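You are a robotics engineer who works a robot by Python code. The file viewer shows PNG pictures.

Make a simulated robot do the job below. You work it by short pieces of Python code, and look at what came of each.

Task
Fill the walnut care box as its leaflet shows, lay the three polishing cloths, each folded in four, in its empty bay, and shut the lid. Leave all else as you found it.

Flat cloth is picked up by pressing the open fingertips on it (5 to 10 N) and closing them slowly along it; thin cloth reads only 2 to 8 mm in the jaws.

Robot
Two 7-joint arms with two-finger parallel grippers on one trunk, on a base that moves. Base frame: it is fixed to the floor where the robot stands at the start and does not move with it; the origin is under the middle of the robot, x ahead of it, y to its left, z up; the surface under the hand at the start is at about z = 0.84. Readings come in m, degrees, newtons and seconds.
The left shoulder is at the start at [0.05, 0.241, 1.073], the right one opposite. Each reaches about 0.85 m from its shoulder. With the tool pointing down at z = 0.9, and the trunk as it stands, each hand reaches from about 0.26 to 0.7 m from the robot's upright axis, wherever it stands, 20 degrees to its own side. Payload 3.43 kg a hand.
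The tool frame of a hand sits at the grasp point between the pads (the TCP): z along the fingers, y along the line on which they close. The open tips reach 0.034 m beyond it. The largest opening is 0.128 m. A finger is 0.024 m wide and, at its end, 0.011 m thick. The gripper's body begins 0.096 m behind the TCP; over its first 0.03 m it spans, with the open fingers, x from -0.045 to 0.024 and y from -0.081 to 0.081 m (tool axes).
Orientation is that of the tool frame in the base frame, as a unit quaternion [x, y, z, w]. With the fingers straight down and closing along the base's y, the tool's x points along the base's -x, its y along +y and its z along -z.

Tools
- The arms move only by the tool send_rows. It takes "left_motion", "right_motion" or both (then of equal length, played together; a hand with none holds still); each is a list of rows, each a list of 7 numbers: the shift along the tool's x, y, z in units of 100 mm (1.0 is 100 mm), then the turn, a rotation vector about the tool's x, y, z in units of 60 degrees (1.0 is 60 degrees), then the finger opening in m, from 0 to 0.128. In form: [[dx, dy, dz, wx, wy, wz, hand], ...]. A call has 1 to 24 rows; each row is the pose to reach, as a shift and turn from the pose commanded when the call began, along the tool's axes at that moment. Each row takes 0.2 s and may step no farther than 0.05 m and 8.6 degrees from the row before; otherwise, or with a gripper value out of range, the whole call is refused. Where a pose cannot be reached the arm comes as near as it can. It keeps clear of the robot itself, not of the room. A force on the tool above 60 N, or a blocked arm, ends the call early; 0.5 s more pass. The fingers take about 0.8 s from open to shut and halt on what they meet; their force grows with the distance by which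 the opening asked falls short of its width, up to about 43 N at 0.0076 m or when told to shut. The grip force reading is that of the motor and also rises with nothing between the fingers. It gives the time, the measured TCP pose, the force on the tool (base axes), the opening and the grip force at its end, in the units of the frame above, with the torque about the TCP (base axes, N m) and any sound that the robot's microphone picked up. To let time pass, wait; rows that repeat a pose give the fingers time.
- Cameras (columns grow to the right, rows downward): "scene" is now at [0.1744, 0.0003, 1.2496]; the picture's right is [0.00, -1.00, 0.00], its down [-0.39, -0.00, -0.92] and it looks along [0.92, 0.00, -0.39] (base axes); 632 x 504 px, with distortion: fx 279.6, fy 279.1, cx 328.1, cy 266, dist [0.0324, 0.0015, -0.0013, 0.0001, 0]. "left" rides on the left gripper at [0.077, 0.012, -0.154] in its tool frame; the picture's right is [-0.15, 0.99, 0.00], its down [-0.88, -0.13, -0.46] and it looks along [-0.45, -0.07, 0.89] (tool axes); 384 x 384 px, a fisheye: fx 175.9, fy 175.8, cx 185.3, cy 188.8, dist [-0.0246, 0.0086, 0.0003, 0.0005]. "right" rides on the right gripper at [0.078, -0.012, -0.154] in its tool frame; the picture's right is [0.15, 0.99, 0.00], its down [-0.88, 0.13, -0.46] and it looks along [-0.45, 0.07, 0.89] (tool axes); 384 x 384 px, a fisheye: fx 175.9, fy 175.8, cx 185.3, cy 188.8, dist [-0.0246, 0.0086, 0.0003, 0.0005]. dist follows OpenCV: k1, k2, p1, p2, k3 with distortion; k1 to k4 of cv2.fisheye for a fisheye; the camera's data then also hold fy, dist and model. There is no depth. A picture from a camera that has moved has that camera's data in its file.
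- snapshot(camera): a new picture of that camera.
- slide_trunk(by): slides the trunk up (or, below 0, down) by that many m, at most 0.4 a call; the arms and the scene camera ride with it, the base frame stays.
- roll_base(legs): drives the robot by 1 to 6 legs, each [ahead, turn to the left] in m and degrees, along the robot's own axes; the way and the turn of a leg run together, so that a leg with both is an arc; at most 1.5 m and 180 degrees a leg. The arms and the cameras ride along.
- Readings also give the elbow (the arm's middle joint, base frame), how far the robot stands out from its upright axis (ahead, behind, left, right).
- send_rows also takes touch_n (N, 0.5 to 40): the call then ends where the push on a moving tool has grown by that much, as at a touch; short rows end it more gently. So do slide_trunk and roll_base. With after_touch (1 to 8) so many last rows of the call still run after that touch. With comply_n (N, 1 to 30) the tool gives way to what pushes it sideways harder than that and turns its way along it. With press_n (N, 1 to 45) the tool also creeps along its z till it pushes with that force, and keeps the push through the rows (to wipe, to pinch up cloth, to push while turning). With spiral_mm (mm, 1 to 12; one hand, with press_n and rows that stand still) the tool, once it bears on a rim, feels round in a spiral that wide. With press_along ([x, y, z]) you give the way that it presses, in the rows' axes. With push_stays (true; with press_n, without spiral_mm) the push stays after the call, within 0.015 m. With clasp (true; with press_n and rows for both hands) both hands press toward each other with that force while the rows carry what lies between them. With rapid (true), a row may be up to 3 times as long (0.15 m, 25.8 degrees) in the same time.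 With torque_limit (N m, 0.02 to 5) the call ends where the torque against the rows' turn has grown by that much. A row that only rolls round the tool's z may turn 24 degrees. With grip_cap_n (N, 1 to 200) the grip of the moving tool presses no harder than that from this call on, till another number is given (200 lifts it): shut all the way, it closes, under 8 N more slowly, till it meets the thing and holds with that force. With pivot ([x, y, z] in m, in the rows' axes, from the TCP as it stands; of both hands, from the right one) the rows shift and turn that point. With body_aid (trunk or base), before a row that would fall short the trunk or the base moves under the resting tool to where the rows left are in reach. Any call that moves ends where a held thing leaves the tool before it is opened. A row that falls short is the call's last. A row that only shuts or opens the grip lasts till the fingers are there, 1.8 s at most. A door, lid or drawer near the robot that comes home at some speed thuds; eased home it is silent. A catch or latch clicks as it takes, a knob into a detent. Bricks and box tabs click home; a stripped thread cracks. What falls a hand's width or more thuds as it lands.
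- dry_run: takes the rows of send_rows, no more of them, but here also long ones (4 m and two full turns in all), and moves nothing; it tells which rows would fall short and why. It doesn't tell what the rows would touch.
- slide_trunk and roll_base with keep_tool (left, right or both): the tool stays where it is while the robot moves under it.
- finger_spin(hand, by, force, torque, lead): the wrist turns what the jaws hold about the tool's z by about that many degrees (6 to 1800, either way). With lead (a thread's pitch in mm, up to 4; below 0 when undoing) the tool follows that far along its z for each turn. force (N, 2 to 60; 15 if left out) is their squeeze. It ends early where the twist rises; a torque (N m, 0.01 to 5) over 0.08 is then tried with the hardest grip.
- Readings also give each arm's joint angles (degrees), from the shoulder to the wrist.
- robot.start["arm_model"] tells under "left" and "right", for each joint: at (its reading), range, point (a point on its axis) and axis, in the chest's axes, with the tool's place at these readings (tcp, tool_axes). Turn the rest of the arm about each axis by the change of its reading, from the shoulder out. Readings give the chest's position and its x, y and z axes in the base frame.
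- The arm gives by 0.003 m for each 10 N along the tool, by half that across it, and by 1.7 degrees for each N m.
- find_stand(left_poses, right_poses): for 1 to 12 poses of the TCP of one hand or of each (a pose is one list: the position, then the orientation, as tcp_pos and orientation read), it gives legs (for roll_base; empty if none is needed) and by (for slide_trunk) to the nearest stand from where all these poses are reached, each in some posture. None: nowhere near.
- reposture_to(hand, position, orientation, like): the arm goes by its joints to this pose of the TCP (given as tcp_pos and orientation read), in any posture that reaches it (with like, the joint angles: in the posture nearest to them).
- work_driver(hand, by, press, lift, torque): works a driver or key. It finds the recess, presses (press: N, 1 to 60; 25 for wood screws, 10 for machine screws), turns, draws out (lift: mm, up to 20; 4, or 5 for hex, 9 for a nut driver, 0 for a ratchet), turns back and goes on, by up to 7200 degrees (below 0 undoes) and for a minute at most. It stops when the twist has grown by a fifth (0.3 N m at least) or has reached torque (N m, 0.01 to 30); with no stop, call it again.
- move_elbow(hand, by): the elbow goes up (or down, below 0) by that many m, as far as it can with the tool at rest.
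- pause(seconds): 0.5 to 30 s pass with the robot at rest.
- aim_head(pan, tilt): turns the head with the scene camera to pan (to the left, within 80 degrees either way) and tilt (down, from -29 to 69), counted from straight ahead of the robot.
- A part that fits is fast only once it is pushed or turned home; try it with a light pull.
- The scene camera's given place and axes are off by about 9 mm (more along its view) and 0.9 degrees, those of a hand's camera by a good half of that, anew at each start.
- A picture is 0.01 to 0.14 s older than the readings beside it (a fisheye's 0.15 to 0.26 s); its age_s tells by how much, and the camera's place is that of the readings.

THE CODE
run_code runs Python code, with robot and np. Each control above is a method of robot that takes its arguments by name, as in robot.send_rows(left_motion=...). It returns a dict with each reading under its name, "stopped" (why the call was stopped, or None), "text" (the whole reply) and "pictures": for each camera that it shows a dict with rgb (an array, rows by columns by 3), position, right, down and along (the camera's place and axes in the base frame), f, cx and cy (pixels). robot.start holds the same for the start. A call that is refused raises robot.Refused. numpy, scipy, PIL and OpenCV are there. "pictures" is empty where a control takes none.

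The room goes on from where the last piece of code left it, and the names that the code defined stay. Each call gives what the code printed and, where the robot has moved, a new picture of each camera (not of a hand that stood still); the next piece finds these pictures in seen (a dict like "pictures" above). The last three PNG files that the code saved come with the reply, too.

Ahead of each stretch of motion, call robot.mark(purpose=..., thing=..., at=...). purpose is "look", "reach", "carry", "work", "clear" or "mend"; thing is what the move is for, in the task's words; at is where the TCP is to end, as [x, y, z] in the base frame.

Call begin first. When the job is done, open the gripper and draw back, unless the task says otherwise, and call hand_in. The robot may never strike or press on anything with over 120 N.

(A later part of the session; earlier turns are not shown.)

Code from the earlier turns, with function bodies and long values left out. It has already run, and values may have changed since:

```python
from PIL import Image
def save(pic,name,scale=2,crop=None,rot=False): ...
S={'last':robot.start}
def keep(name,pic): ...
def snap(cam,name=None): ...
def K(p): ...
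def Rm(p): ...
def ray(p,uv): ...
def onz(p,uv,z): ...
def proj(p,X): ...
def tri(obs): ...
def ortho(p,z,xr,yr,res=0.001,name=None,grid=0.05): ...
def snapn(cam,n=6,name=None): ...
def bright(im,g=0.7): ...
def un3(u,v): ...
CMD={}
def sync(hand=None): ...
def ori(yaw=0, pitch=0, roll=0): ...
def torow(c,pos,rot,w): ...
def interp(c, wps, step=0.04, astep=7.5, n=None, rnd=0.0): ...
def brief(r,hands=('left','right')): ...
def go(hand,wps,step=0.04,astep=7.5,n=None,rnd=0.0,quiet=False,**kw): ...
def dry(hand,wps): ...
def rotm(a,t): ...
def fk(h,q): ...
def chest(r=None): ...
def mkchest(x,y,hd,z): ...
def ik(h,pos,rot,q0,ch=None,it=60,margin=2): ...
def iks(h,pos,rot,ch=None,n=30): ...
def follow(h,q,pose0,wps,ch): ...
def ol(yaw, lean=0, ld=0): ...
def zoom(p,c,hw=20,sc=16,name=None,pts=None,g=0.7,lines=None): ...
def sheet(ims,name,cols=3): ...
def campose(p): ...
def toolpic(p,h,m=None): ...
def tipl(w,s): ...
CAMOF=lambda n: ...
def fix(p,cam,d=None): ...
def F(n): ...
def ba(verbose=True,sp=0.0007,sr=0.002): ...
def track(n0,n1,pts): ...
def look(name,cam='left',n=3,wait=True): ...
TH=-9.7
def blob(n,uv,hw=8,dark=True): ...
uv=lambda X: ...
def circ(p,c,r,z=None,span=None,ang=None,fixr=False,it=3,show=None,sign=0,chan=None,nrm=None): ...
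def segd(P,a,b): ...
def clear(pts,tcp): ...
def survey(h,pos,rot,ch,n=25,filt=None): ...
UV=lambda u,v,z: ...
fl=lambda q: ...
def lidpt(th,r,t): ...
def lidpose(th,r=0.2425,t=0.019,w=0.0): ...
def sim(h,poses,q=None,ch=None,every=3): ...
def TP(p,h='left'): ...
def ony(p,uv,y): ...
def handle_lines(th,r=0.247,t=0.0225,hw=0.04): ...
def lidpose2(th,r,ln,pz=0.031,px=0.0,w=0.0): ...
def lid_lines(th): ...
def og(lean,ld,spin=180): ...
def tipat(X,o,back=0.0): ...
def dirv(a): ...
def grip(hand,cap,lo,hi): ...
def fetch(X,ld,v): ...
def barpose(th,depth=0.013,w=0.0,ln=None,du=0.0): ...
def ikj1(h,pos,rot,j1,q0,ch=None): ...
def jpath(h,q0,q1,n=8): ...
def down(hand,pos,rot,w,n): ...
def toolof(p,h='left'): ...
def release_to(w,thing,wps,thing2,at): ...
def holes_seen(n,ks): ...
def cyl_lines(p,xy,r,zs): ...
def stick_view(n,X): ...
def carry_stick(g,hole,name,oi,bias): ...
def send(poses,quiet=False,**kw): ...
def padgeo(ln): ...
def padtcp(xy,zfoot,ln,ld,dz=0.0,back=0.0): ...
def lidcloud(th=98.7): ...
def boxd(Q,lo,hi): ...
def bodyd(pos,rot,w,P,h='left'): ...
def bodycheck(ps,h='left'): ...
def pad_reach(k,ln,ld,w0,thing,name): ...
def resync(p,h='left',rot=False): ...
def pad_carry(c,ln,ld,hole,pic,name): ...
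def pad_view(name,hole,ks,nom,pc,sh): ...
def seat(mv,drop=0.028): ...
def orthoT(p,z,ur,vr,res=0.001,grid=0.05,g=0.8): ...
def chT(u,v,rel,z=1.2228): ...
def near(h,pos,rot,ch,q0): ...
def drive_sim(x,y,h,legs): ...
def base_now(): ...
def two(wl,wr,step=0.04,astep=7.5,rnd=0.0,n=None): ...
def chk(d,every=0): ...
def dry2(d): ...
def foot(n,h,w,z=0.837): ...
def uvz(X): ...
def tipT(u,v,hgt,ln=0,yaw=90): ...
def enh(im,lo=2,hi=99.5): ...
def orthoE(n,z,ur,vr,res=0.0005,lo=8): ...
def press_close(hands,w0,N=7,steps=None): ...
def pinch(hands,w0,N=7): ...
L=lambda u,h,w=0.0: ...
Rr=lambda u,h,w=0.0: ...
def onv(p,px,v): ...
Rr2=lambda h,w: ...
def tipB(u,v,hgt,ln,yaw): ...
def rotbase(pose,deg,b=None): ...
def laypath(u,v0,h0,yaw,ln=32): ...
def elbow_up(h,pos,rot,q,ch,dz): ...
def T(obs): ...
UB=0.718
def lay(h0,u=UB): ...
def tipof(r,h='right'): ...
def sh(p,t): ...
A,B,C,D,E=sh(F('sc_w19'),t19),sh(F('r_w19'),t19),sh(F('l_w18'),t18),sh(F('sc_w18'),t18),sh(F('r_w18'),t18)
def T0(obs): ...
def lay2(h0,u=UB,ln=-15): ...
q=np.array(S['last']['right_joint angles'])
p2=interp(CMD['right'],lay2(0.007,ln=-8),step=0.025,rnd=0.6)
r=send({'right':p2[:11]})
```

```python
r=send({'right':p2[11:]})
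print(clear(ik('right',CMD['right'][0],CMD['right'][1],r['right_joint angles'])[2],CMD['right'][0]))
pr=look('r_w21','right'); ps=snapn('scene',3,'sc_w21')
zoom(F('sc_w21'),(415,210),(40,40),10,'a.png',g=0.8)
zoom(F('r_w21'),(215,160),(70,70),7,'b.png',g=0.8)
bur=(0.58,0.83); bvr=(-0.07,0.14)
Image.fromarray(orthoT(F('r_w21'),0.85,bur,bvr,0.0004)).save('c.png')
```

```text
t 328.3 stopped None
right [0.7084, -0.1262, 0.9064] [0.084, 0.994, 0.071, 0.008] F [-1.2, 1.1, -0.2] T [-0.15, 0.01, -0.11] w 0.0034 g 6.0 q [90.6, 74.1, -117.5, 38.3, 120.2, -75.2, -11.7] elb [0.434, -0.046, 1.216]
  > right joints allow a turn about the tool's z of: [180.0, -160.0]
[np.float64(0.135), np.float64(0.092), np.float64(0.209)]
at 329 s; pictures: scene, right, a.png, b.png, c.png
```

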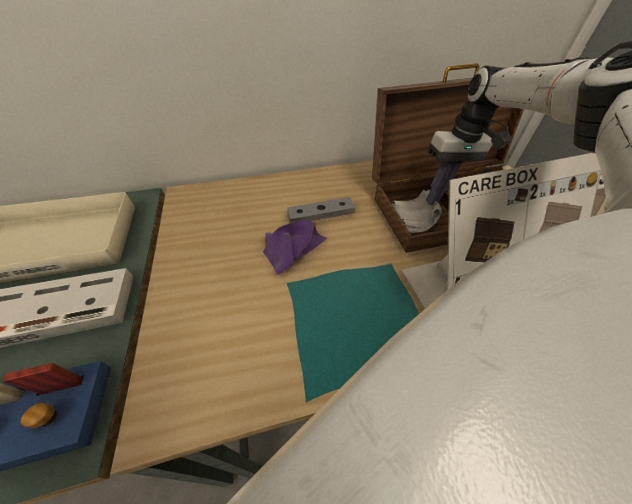

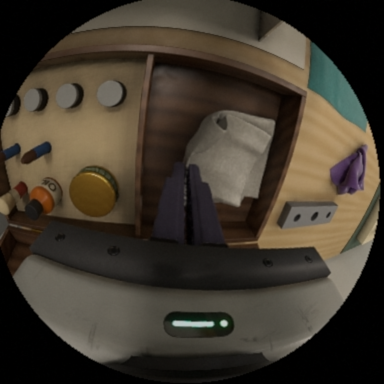

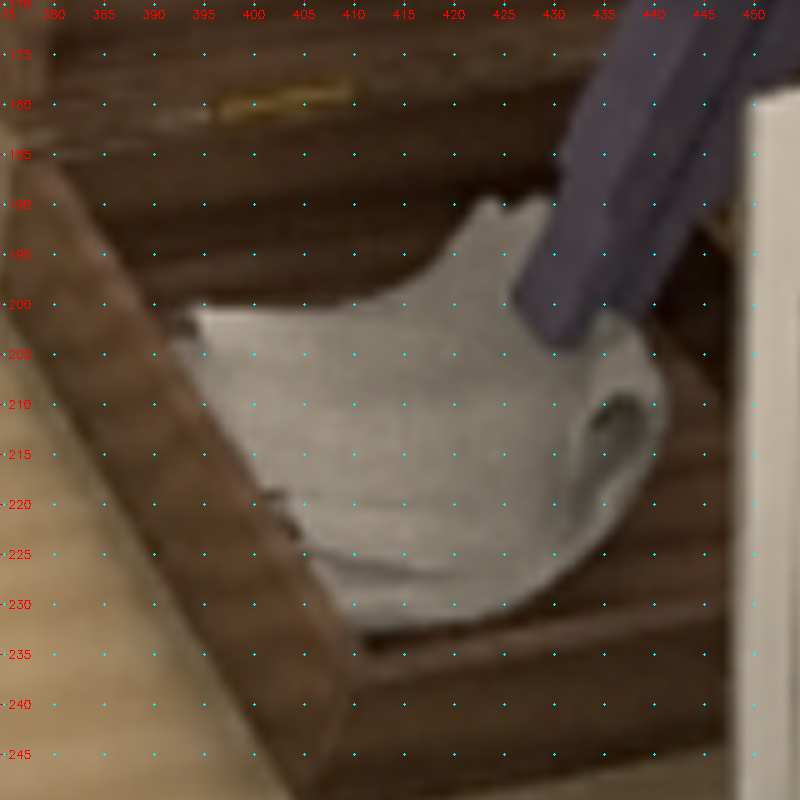

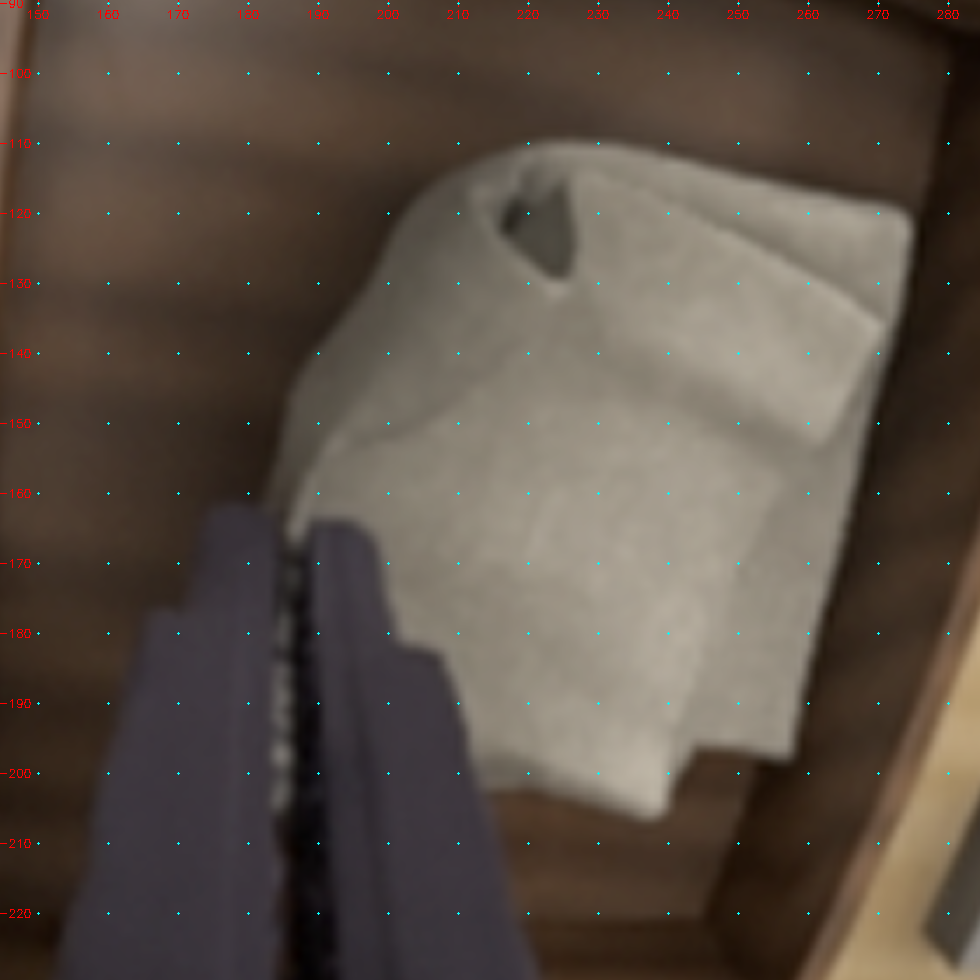

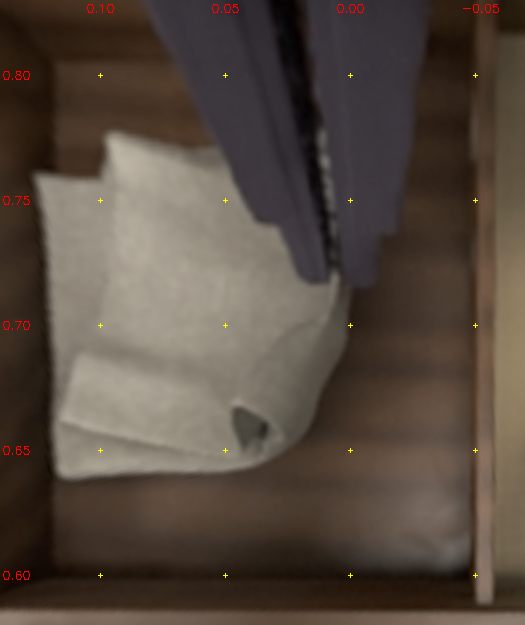

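```python
ps_=[(*tipB(UB,-0.005,0.026,-8,0),0.0),(*tipB(UB,-0.009,0.021,-8,0),0.0),(*tipB(UB,-0.009,0.021,-8,0),0.014),(*tipB(UB,-0.013,0.028,-8,0),0.014),(*tipB(UB,-0.02,0.045,-7,0),0.014),(*tipB(UB,-0.015,0.07,-4,0),0.014),(*tipB(UB,0.0,0.09,0,0),0.014)]
sim('right',ps_,every=0)
robot.mark(purpose='clear',thing='white polishing cloth',at=list(map(float,ps_[-1][0])))
r=send({'right':ps_})
pr=look('r_w22','right'); ps=snapn('scene',3,'sc_w22')
zoom(F('sc_w22'),(415,210),(40,40),10,'a.png',g=0.8)
zoom(F('r_w22'),(205,140),(60,60),8,'b.png',g=0.8)
Image.fromarray(orthoT(F('r_w22'),0.85,bur,bvr,0.0004)).save('c.png')
```

```text
min clearance [0.127 0.085 0.209] max err 0.0 end q [ 107.   78. -120.   52.  101.  -82.    2.]
t 331.1 stopped None
right [0.7089, -0.1214, 0.9666] [0.085, 0.996, -0.002, 0.001] F [-1.3, 0.3, 0.7] T [-0.04, -0.3, -0.06] w 0.0144 g 0.2 q [108.9, 77.6, -122.4, 51.5, 101.8, -81.6, 1.5] elb [0.417, -0.059, 1.242]
  > right joints allow a turn about the tool's z of: [170.0, -170.0]
at 332 s; pictures: scene, right, a.png, b.png, c.png
```

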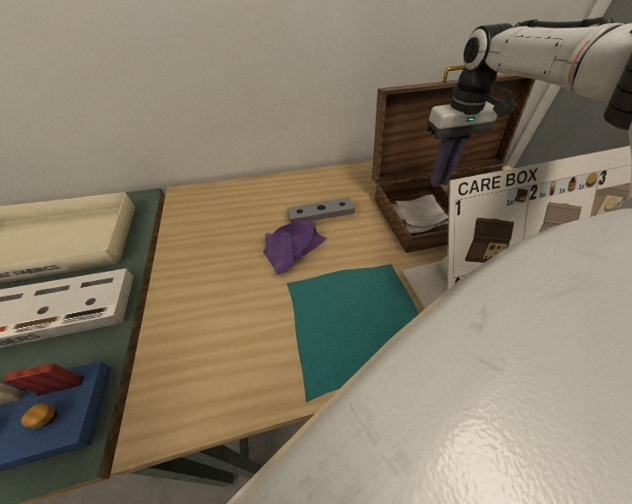

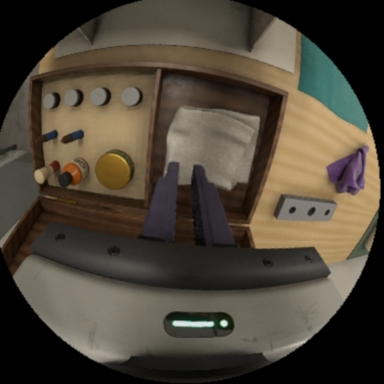

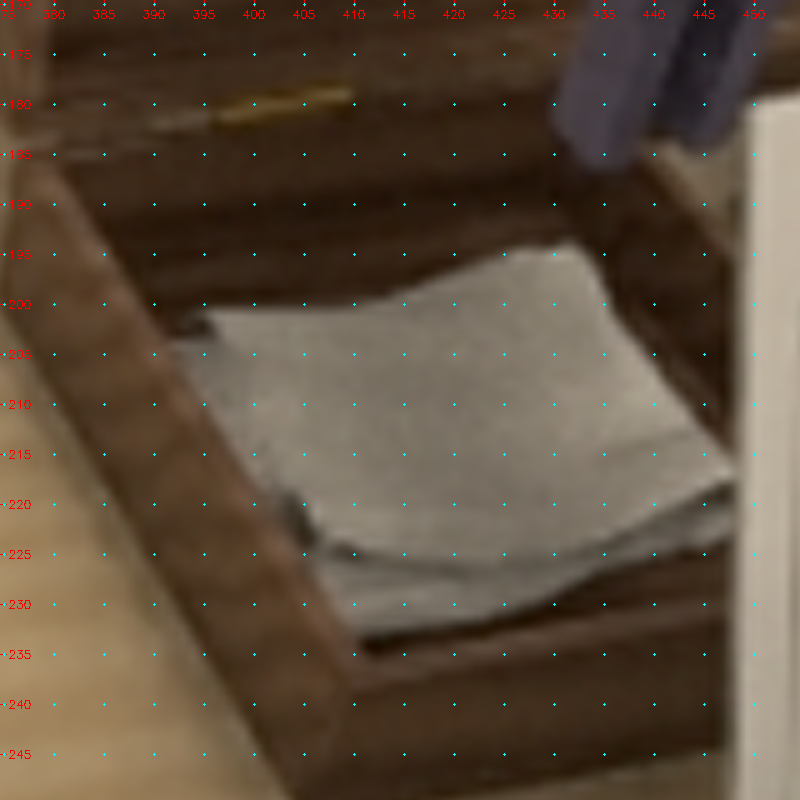

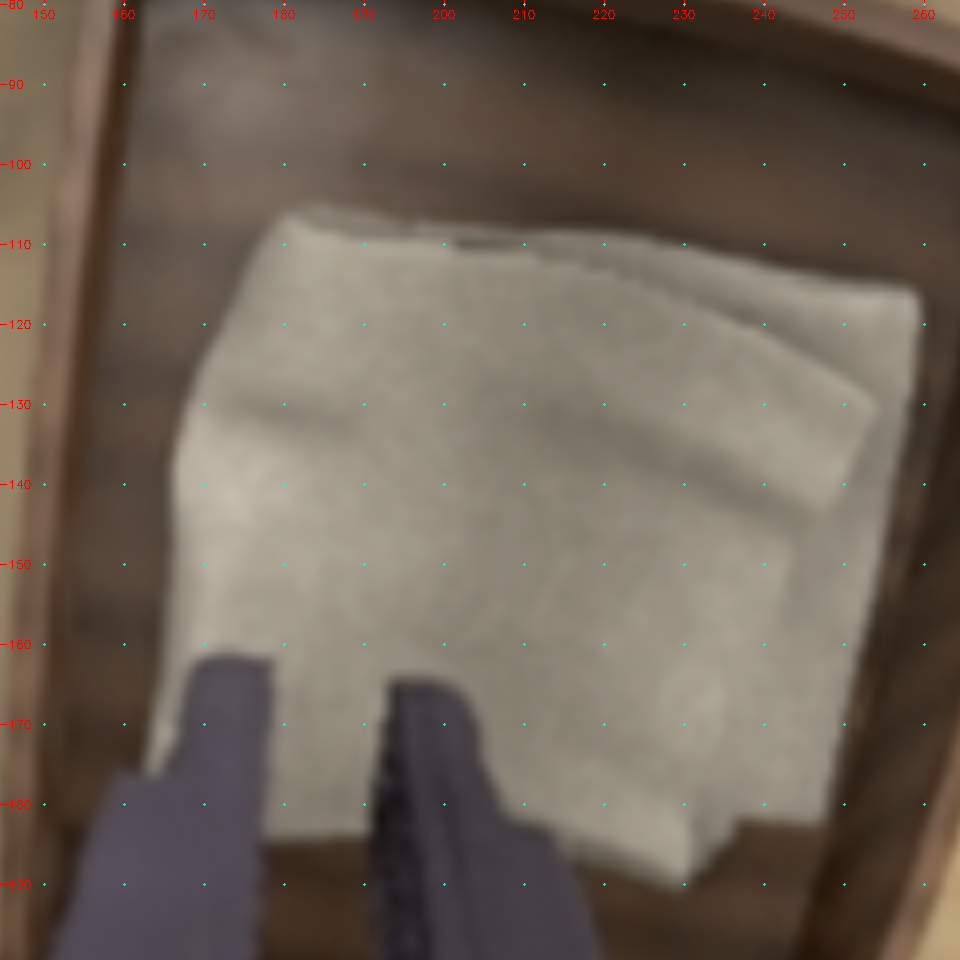

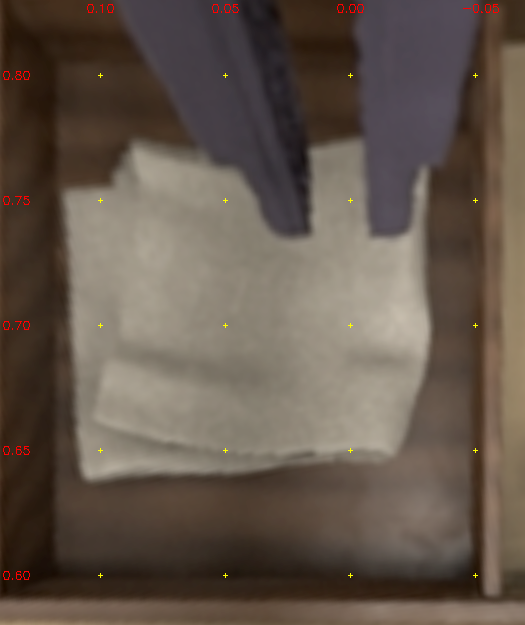

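```python
tur=(0.29,0.61); tvr=(0.14,0.46)
sheet([orthoT(F(n),0.837,tur,tvr,0.0005) for n in ('sc_w10','sc_w13','r_w18','r_w10')],'a.png',2)
```

```text
at 332 s; pictures: a.png
```

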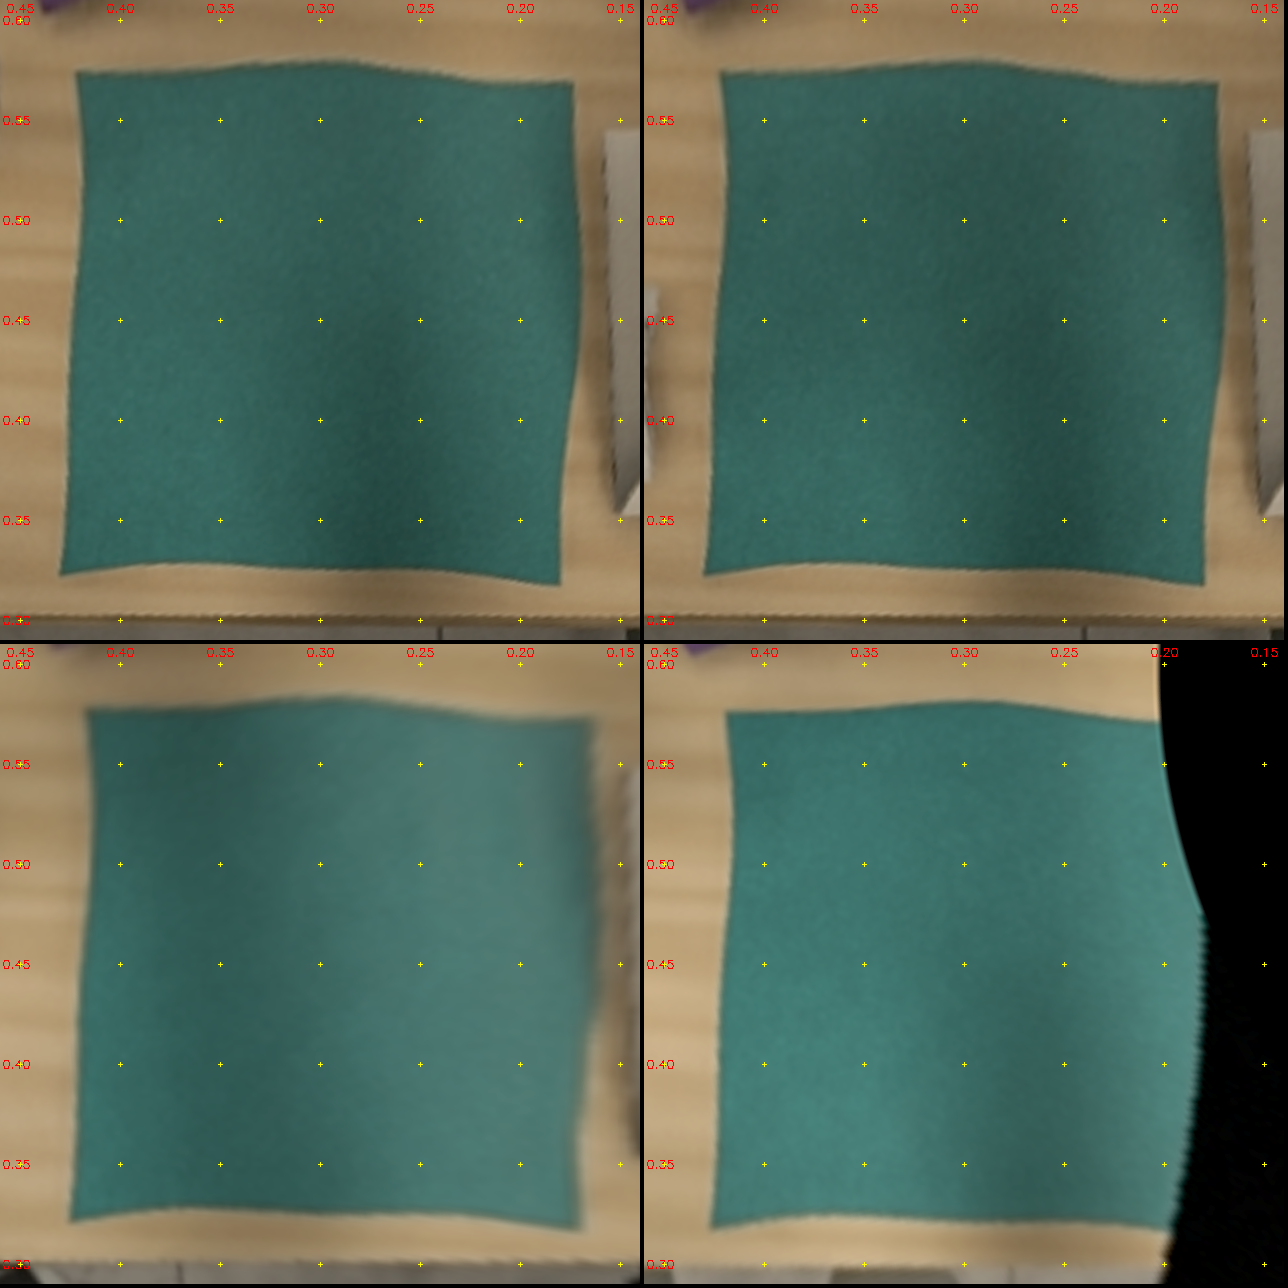

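```python
x,y,hd=base_now()
TL=(0.5545,0.2965); TR=(0.3495,0.303)
for rel in (0,-8):
  ch=mkchest(x,y,TH+rel,1.2244); turn=TH+rel-hd
  for yaw in (0,180):
    print('== rel',rel,'yaw',yaw)
    for h,t in (('right',TR),('left',TL)):
        hov=(*tipT(*t,0.09,0,yaw),0.044); pre=rotbase(hov,-turn)
        mid=[(*tipT(0.66,0.16,0.14,0,0),0.02)] if h=='right' else []
        p=interp(CMD[h],mid+[pre],rnd=1.0); print(h,len(p),end=' ')
        q=sim(h,p,every=0)
        p=interp(list(hov),[(*tipT(*t,0.0,0,yaw),0.044),(*tipT(*t,0.14,0,yaw),0.0),(*tipB(t[0],0.43,0.02,15,yaw),0.0)])
        print('   at pinch',ik(h,*tipT(*t,0.0,0,yaw),q,ch)[0].round(0),end=' '); sim(h,p,q,ch,every=0)
```

```text
== rel 0 yaw 0
right 16 min clearance [0.172 0.13  0.119] max err 0.0001 end q [ 108.   34. -113.  131.   93.  -70.   94.]
   at pinch [  97.   30. -122.  126.   78.  -63.   98.] min clearance [0.207 0.169 0.149] max err 0.0 end q [  98.   -8. -116.   99.   98.  -77.  102.]
left 16 min clearance [0.588 0.424 0.412] max err 0.0001 end q [  87.  -19.  -90.   38.  -93.   88. -123.]
   at pinch [  76.  -21.  -90.   33. -101.   82. -126.] min clearance [0.4   0.151 0.149] max err 0.0008 end q [  73.   19.  -83.   77.  -97.   75. -124.]
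== rel 0 yaw 180
right 25 min clearance [0.172 0.13  0.117] max err 0.2424 end q [ 113.   37. -145.  100.  154.  -43.  170.]
   at pinch [  97.   39. -145.   99.  152.  -27.  170.] min clearance [0.212 0.004 0.002] max err 0.3016 end q [ 104.   14. -145.   98.  162.  -23.  170.]
left 20 min clearance [0.588 0.424 0.412] max err 0.0001 end q [ 88. -19. -91.  38. -91.  88.  57.]
   at pinch [  76.  -21.  -90.   32. -101.   82.   54.] min clearance [0.4   0.151 0.149] max err 0.0008 end q [ 73.  19. -83.  77. -97.  75.  56.]
== rel -8 yaw 0
right 17 min clearance [0.172 0.13  0.123] max err 0.0001 end q [ 107.   25. -111.  124.   95.  -70.   87.]
   at pinch [  97.   21. -120.  120.   82.  -63.   91.] min clearance [0.223 0.179 0.149] max err 0.0 end q [  98.  -16. -115.   92.   99.  -78.   96.]
left 14 min clearance [0.668 0.489 0.479] max err 0.0001 end q [  87.   -4.  -89.   56.  -93.   89. -112.]
   at pinch [  78.   -6.  -94.   51.  -97.   81. -115.] min clearance [0.416 0.151 0.149] max err 0.0001 end q [  75.   32.  -87.   88.  -96.   71. -118.]
== rel -8 yaw 180
right 24 min clearance [0.172 0.13  0.123] max err 0.2174 end q [ 119.   21. -145.  101.  162.  -41.  170.]
   at pinch [ 101.   25. -145.   96.  156.  -30.  170.] min clearance [0.259 0.019 0.019] max err 0.2873 end q [ 111.    2. -145.   96.  162.  -30.  170.]
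left 21 min clearance [0.668 0.489 0.479] max err 0.0 end q [ 87.  -4. -91.  56. -92.  88.  68.]
   at pinch [ 79.  -6. -95.  51. -96.  80.  65.] min clearance [0.416 0.151 0.149] max err 0.0001 end q [ 76.  32. -89.  88. -95.  70.  62.]
at 332 s; pictures: none, as the robot has not moved
```

```python
rel=-5; turn=TH+rel-hd; print(turn)
preR=rotbase((*tipT(*TR,0.09,0,0),0.044),-turn); preL=rotbase((*tipT(*TL,0.09,0,0),0.044),-turn)
d=two([preL],[(*tipT(0.67,0.15,0.14,0,0),0.02),preR],rnd=1.0)
chk(d); dry2(d)
qR=sim('right',d['right'],every=0)
for f in (0.25,0.5,0.75,1):
    sim('right',[rotbase(preR,turn*f)],qR,mkchest(x,y,hd+turn*f,1.2244),every=0)
print(min(np.linalg.norm(a[0]-b[0]) for a,b in zip(d['left'],d['right'])))
for a,b in list(zip(d['left'],d['right']))[::2]: print(np.round(uvz(a[0]),3),np.round(uvz(b[0]),3))
```

```text
-34.624368654004826
left min clearance [0.639 0.465 0.454] max err 0.0001 end q [  87.   -9.  -89.   50.  -93.   89. -116.]
body: lid 0.506 leaflet 0.384
right min clearance [0.171 0.131 0.121] max err 0.0001 end q [ 107.   28. -112.  126.   95.  -70.   90.]
body: lid 0.097 leaflet 0.057
every row is in reach
min clearance [0.171 0.131 0.121] max err 0.0001 end q [ 107.   28. -112.  126.   95.  -70.   90.]
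min clearance [0.202 0.201 0.298] max err 0.0 end q [ 107.   28. -112.  126.   95.  -70.   90.]
min clearance [0.21  0.196 0.248] max err 0.0 end q [ 107.   28. -112.  126.   95.  -70.   90.]
min clearance [0.232 0.202 0.201] max err 0.0 end q [ 107.   28. -112.  126.   95.  -70.   90.]
min clearance [0.267 0.213 0.159] max err 0.0 end q [ 107.   28. -112.  126.   95.  -70.   90.]
0.2024910932825121
[0.137 0.949 1.086] [0.706 0.036 0.977]
[0.19  0.904 1.07 ] [0.683 0.108 1.001]
[0.242 0.858 1.054] [0.648 0.175 1.011]
[0.295 0.813 1.038] [0.595 0.234 1.003]
[0.347 0.768 1.022] [0.543 0.293 0.995]
[0.4   0.723 1.006] [0.49  0.352 0.986]
[0.453 0.678 0.989] [0.438 0.411 0.978]
[0.505 0.633 0.973] [0.385 0.47  0.97 ]
at 332 s; pictures: scene
```

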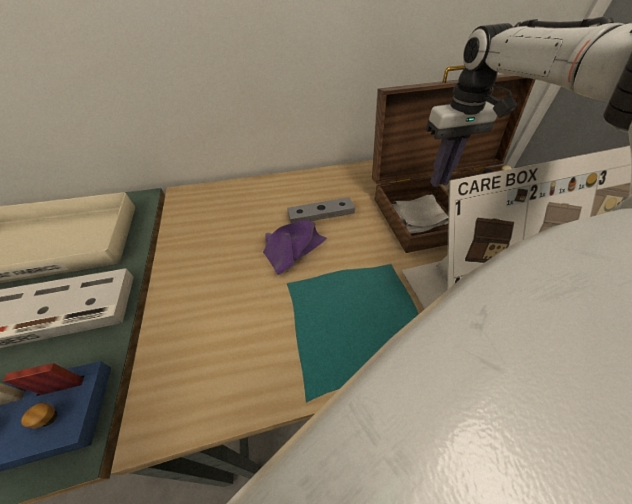

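```python
d=two([preL],[(*tipT(0.68,0.20,0.14,0,0),0.02),preR],rnd=1.0)
chk(d)
robot.mark(purpose='reach',thing='teal polishing cloth',at=list(map(float,tipT(*TR,0.09,0,0)[0])))
r=send(d,quiet=True)
r=robot.roll_base(legs=[[0,float(turn)]]); S['last']=r
r=robot.aim_head(pan=0,tilt=58); S['last']=r; sync(); CMD['left'][2]=CMD['right'][2]=0.044
brief(r); print(base_now(),[np.round(uvz(CMD[h][0]),4) for h in CMD])
pr=look('r_t1','right'); pl=snapn('left',3,'l_t1'); ps=snapn('scene',3,'sc_t1')
sheet([orthoT(F(n),0.837,tur,tvr,0.0005) for n in ('l_t1','r_t1','sc_t1')],'a.png',2)
```

```text
left min clearance [0.639 0.465 0.454] max err 0.0001 end q [  87.   -9.  -89.   50.  -93.   89. -116.]
body: lid 0.506 leaflet 0.384
right min clearance [0.17  0.131 0.153] max err 0.0 end q [ 107.   28. -112.  126.   95.  -70.   90.]
body: lid 0.093 leaflet 0.082
t 339.9 stopped None
left [0.5967, 0.1972, 0.9665] [0.085, 0.996, 0.002, 0.001] F [0.6, 1.9, -1.3] T [-0.5, -0.03, -0.11] w 0.0418 g 0.0 q [87.1, -9.5, -89.7, 49.4, -92.9, 88.8, -116.0] elb [0.493, 0.479, 1.21]
right [0.3956, 0.2378, 0.9649] [0.084, 0.996, -0.002, -0.002] F [-1.0, 1.1, -0.9] T [-0.19, -0.14, 0.07] w 0.0445 g 0.0 q [104.1, 28.9, -109.1, 126.1, 93.3, -73.3, 89.5] elb [0.326, -0.041, 1.287]
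(np.float64(0.109), np.float64(0.4043), np.float64(-14.803347077780954)) [array([0.5549, 0.2949, 0.9665]), array([0.3499, 0.3011, 0.9649])]
at 340 s; pictures: scene, right, left, a.png
```

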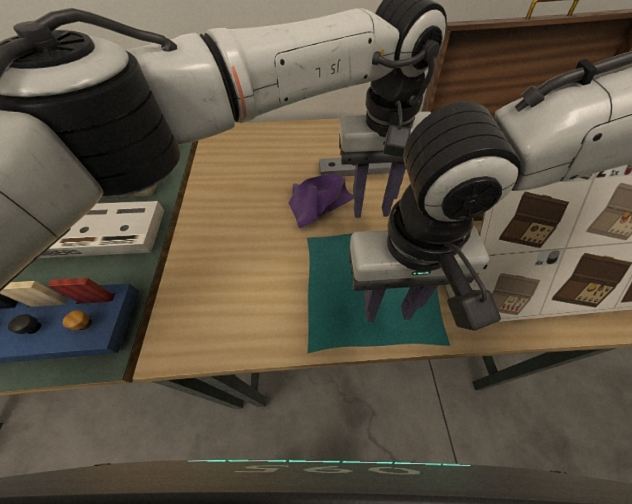

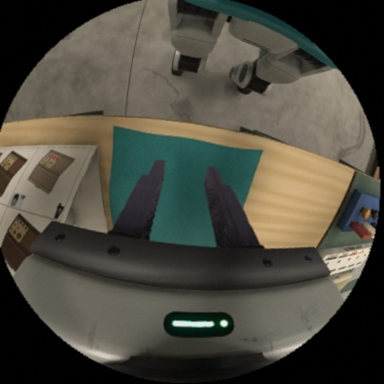

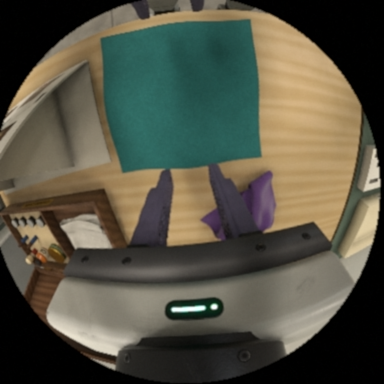

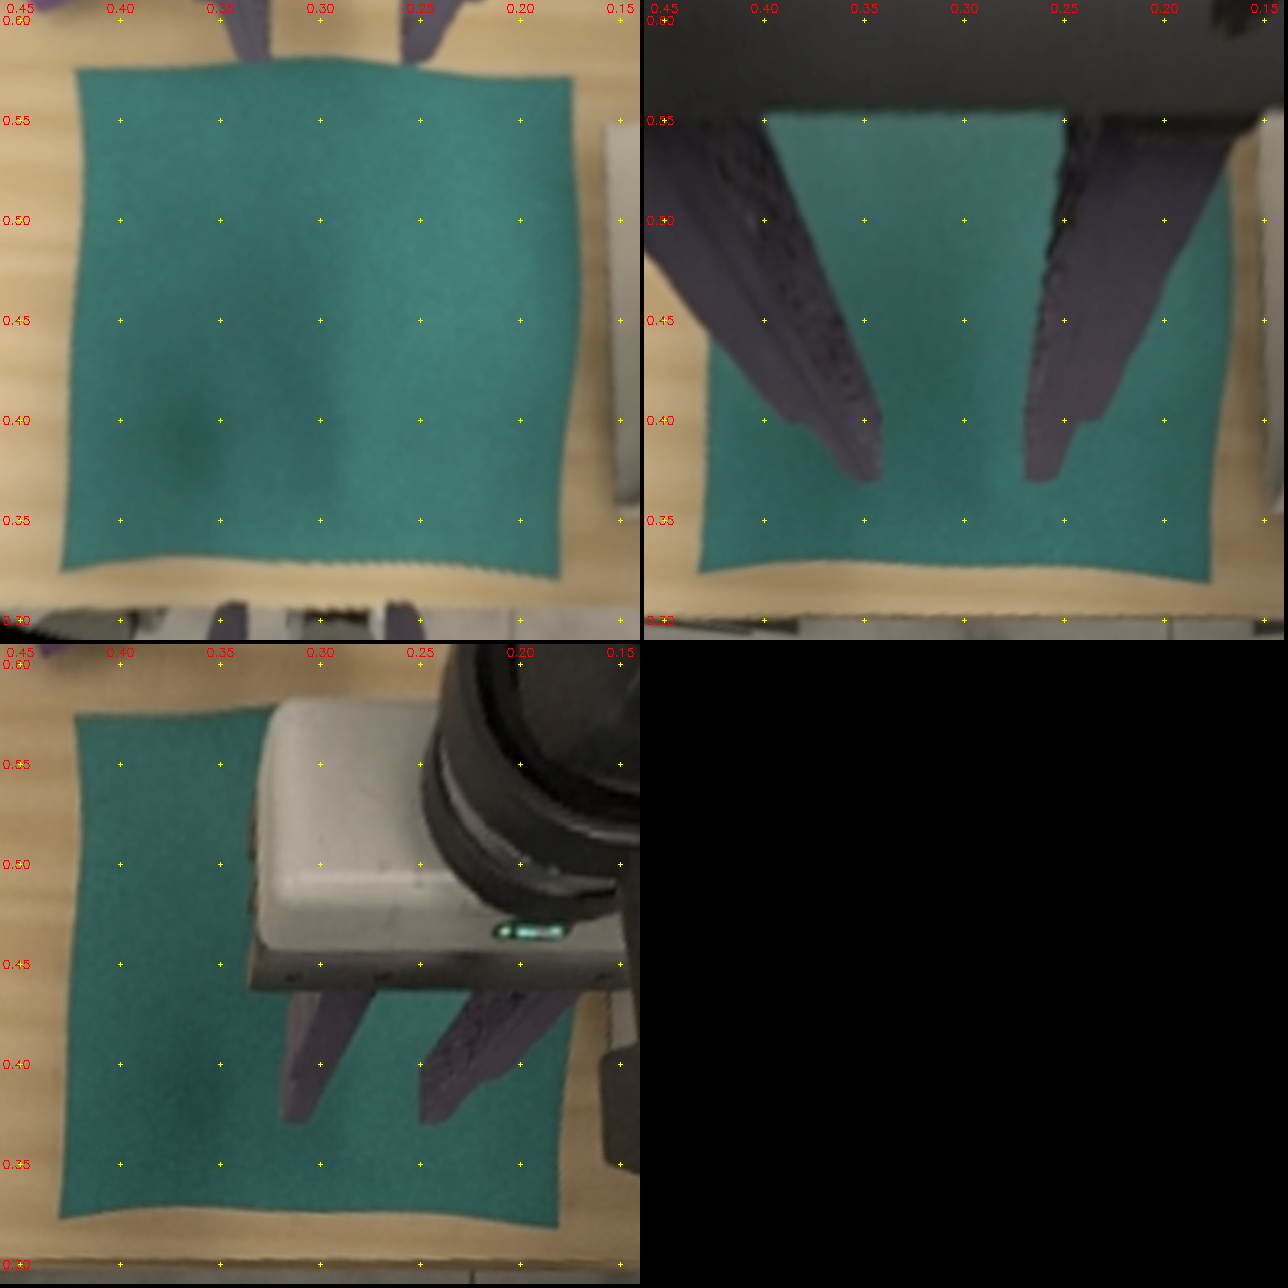

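```python
TL=(0.556,0.297); TR=(0.351,0.3035)
def pinch2(hands,w0=0.044,N=10):
    P={h:(CMD[h][0].copy(),CMD[h][1]) for h in hands}
    ws=[w0]*3+list(np.arange(w0-0.006,0.0125,-0.006))+[0.0,0.0]
    r=send({h:[(*P[h],float(w)) for w in ws] for h in hands},press_n=N,quiet=True)
    r=robot.pause(seconds=0.5); S['last']=r
    for h in hands: CMD[h]=[np.array(r[h+'_tcp_pos']),P[h][1],0.0]
    print('pinched',[(h,r[h+'_tcp_pos'][2],r[h+'_ft_force'][2],r[h+'_width'],r[h+'_finger_force']) for h in hands],r['time']); return r
d=two([(*tipT(*TL,0.005,0,0),0.044)],[(*tipT(*TR,0.005,0,0),0.044)],n=4)
chk(d)
robot.mark(purpose='reach',thing='teal polishing cloth',at=list(map(float,d['right'][-1][0])))
r=send(d,quiet=True)
r=pinch2(['left','right'])
pl=snapn('left',3,'l_t2'); pr=snapn('right',3,'r_t2')
sheet([orthoT(F(n),0.837,tur,tvr,0.0005) for n in ('l_t2','r_t2')],'a.png',2)
```

```text
left min clearance [0.408 0.151 0.148] max err 0.0 end q [  79.  -11.  -94.   44.  -97.   81. -119.]
body: lid 0.264 leaflet 0.074
right min clearance [0.213 0.168 0.149] max err 0.0 end q [  95.   26. -117.  122.   80.  -67.   92.]
body: lid 0.457 leaflet 0.089
pinched [('left', 0.8748, 9.0, 0.0023, 42.9), ('right', 0.8753, 10.8, 0.0034, 4.9)] 350.5
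at 351 s; pictures: scene, right, left, a.png
```

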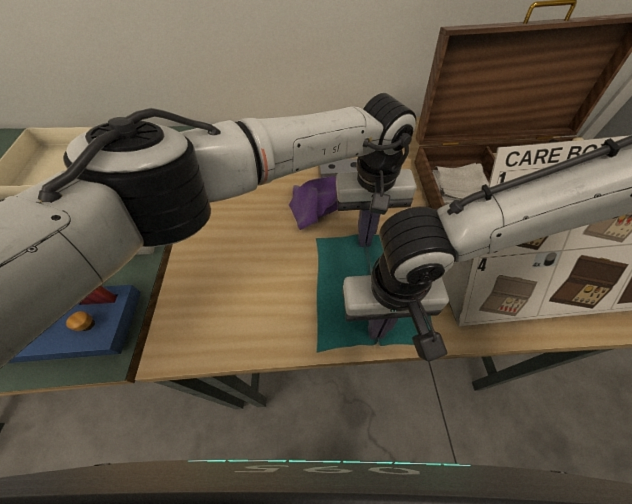

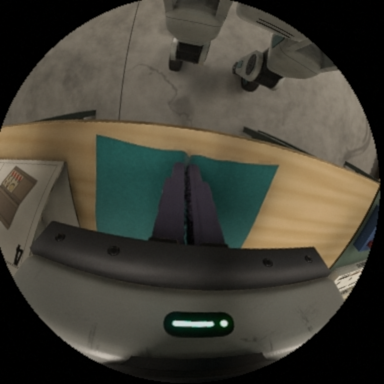

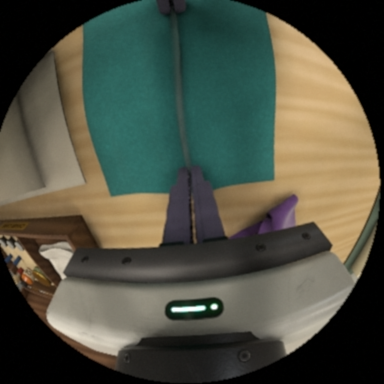

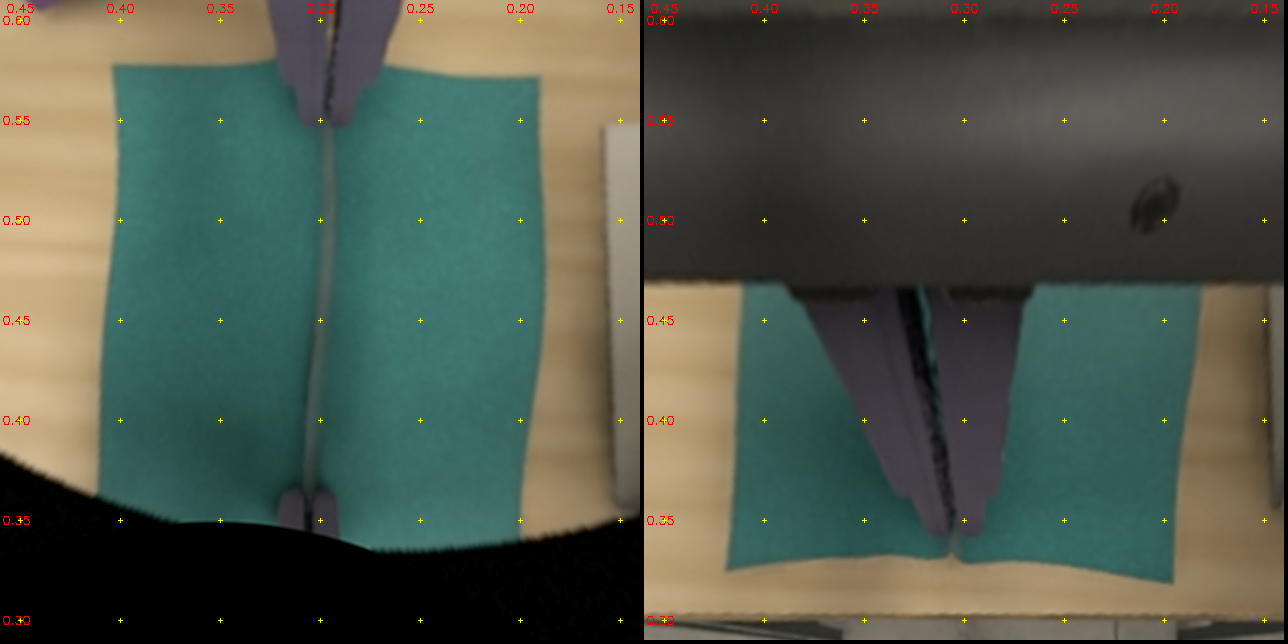

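```python
def both(v,h,ln,w=0.0,dv=0.0): return (*tipB(TL[0],v-dv,h,ln,0),w),(*tipB(TR[0],v+dv,h,ln,0),w)
W=[both(0.30,0.13,0,0,0.003),both(0.305,0.112,3,0,0.002),both(0.335,0.066,8),both(0.375,0.033,12),both(0.415,0.016,15)]
d1=two([W[0][0]],[W[0][1]],n=7)
st={h:list(d1[h][-1]) for h in d1}
d2={'left':interp(st['left'],[w[0] for w in W[1:]],n=10,rnd=0.3),'right':interp(st['right'],[w[1] for w in W[1:]],n=10,rnd=0.3)}
dd={h:d1[h]+d2[h] for h in d1}
chk(dd); dry2(dd)
robot.mark(purpose='work',thing='teal polishing cloth',at=list(map(float,d2['right'][-1][0])))
r=send(dd)
pl=look('l_t3'); pr=snapn('right',3,'r_t3')
tvr2=(0.22,0.54)
sheet([orthoT(F(n),0.837,tur,tvr2,0.0005) for n in ('l_t3','r_t3')],'a.png',2)
```

```text
left min clearance [0.41  0.153 0.15 ] max err 0.0 end q [  75.   25.  -88.   81.  -95.   70. -120.]
body: lid 0.265 leaflet 0.077
right min clearance [0.193 0.174 0.151] max err 0.0 end q [  93.   -9. -113.   96.   93.  -81.   98.]
body: lid 0.459 leaflet 0.094
every row is in reach
t 355.0 stopped None
left [0.6188, 0.3242, 0.8844] [0.083, 0.988, -0.128, -0.011] F [1.0, 1.3, -0.9] T [-0.32, 0.16, -0.04] w 0.0023 g 42.6 q [74.7, 24.5, -89.1, 80.8, -95.6, 69.5, -119.5] elb [0.518, 0.66, 1.156]
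right [0.4169, 0.3575, 0.8844] [0.087, 0.988, -0.128, -0.01] F [-0.6, 1.3, -0.3] T [-0.12, -0.18, 0.09] w 0.0023 g 43.1 q [91.3, -8.3, -113.1, 96.3, 91.2, -81.3, 99.0] elb [0.406, 0.141, 1.232]
  > left joints allow a turn about the tool's z of: [50.0, -290.0]
  > right joints allow a turn about the tool's z of: [70.0, -270.0]
at 356 s; pictures: scene, right, left, a.png
```

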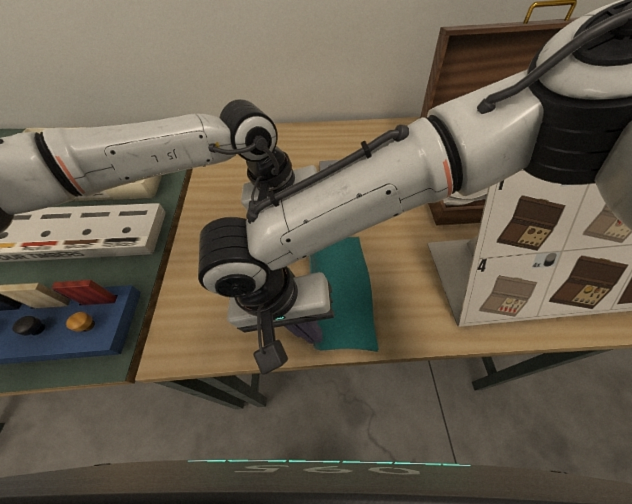

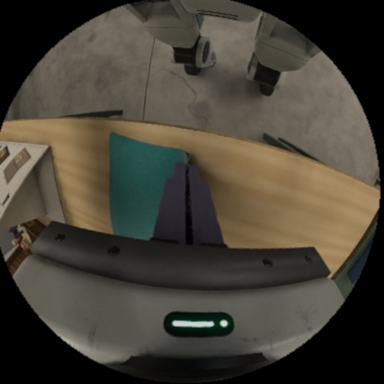

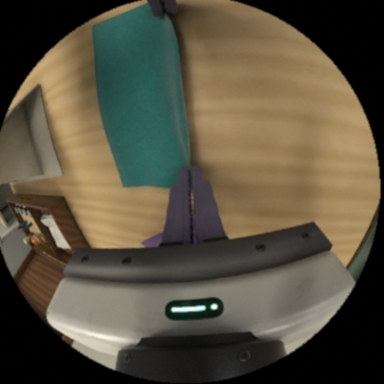

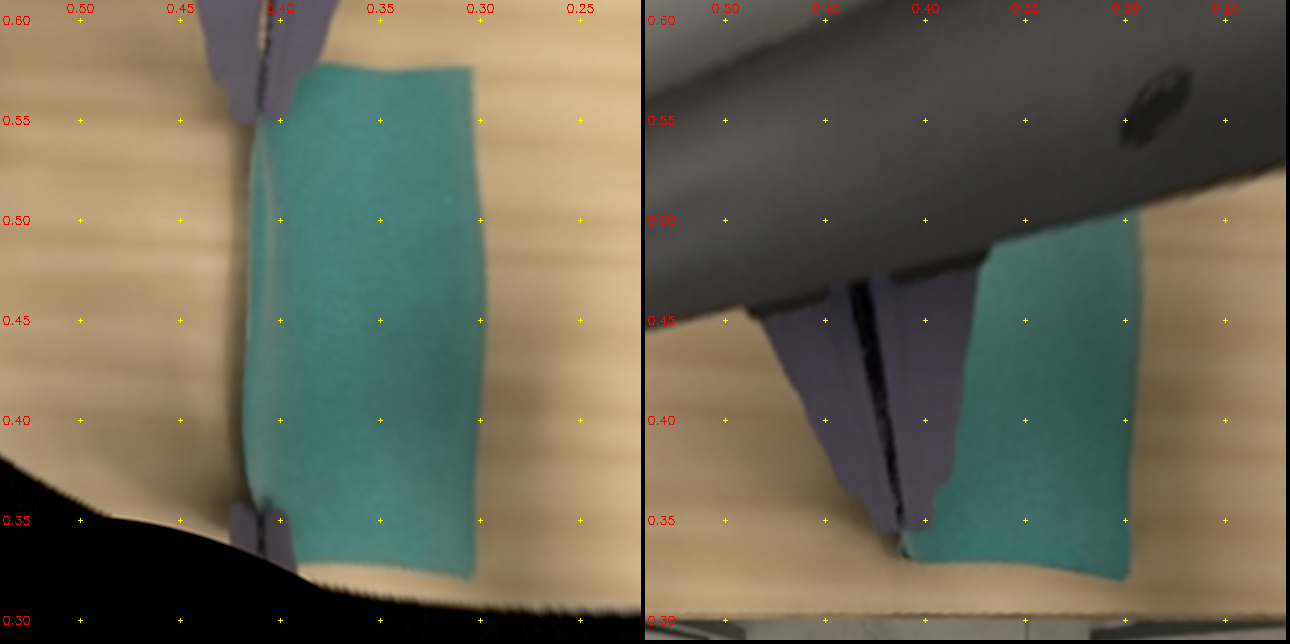

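```python
rel_=[both(0.415,0.016,15,0.014),both(0.421,0.022,15,0.014),both(0.43,0.04,13,0.014)]
d1={'left':[w[0] for w in rel_],'right':[w[1] for w in rel_]}
st={h:list(d1[h][-1]) for h in d1}
d2={'left':interp(st['left'],[(*tipT(0.55,0.58,0.12,0,10),0.03),(*tipT(0.47,0.80,0.19,0,20),0.04)],n=12,rnd=0.8),
    'right':interp(st['right'],[(*tipT(0.37,0.42,0.065,0,25),0.025),(*tipT(0.453,0.378,0.05,0,90),0.044)],n=12,rnd=0.5)}
dd={h:d1[h]+d2[h] for h in d1}
chk(dd); dry2(dd)
print([round(float(np.linalg.norm(a[0]-b[0])),2) for a,b in zip(dd['left'],dd['right'])])
robot.mark(purpose='clear',thing='teal polishing cloth',at=list(map(float,d1['right'][-1][0])))
```

```text
left min clearance [0.59  0.332 0.309] max err 0.0001 end q [  96.   79.  -84.  107.  -85.  101. -127.]
body: lid 0.357 leaflet 0.238
right min clearance [0.189 0.155 0.221] max err 0.0001 end q [  93.   12. -106.   95.   92.  -74.  -13.]
body: lid 0.384 leaflet 0.111
every row is in reach
[0.2, 0.2, 0.21, 0.2, 0.2, 0.21, 0.23, 0.24, 0.26, 0.28, 0.31, 0.34, 0.37, 0.41, 0.44]
at 356 s; pictures: scene
```

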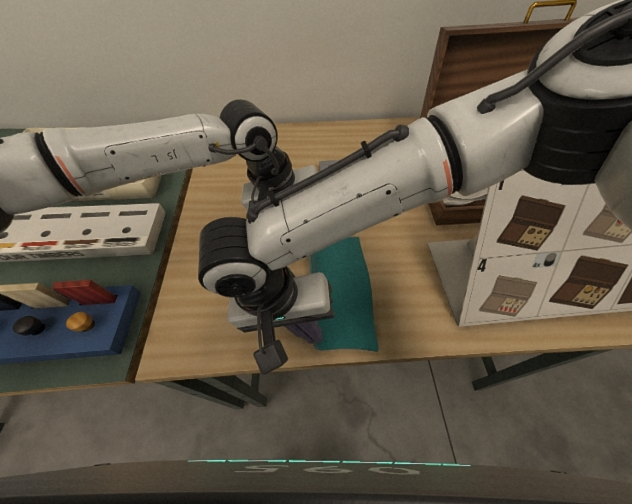

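```python
print(max(np.degrees((a[1].inv()*b[1]).magnitude()) for a,b in zip(dd['right'][:-1],dd['right'][1:])), max(np.linalg.norm(a[0]-b[0]) for a,b in zip(dd['left'][:-1],dd['left'][1:])))
robot.mark(purpose='clear',thing='teal polishing cloth',at=list(map(float,d1['right'][-1][0])))
r=send(d1,quiet=True)
robot.mark(purpose='reach',thing='teal polishing cloth',at=list(map(float,d2['right'][-1][0])))
r=send(d2)
pr=look('r_t4','right'); ps=snapn('scene',3,'sc_t4')
tvr2=(0.27,0.47)
sheet([orthoE(n,0.839,tur,tvr2,0.0004,lo=1) for n in ('r_t4','sc_t4')],'a.png',2)
```

```text
7.760849631472947 0.03401379756498712
t 359.6 stopped None
left [0.5977, 0.7104, 1.0629] [-0.088, 0.996, -0.003, -0.001] F [0.3, 0.3, -0.9] T [-0.15, 0.02, 0.0] w 0.0403 g 0.1 q [93.1, 79.5, -80.9, 107.1, -85.6, 101.3, -127.0] elb [0.369, 0.897, 1.238]
right [0.5109, 0.2967, 0.9249] [-0.647, 0.762, 0.001, -0.002] F [-0.5, 1.1, 0.2] T [-0.15, -0.08, 0.07] w 0.0441 g 0.0 q [93.3, 11.4, -106.5, 94.2, 92.5, -74.1, -13.5] elb [0.382, 0.039, 1.243]
  > left joints allow a turn about the tool's z of: [40.0, -290.0]
  > right joints allow a turn about the tool's z of: [210.0, -150.0]
at 360 s; pictures: scene, right, left, a.png
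```

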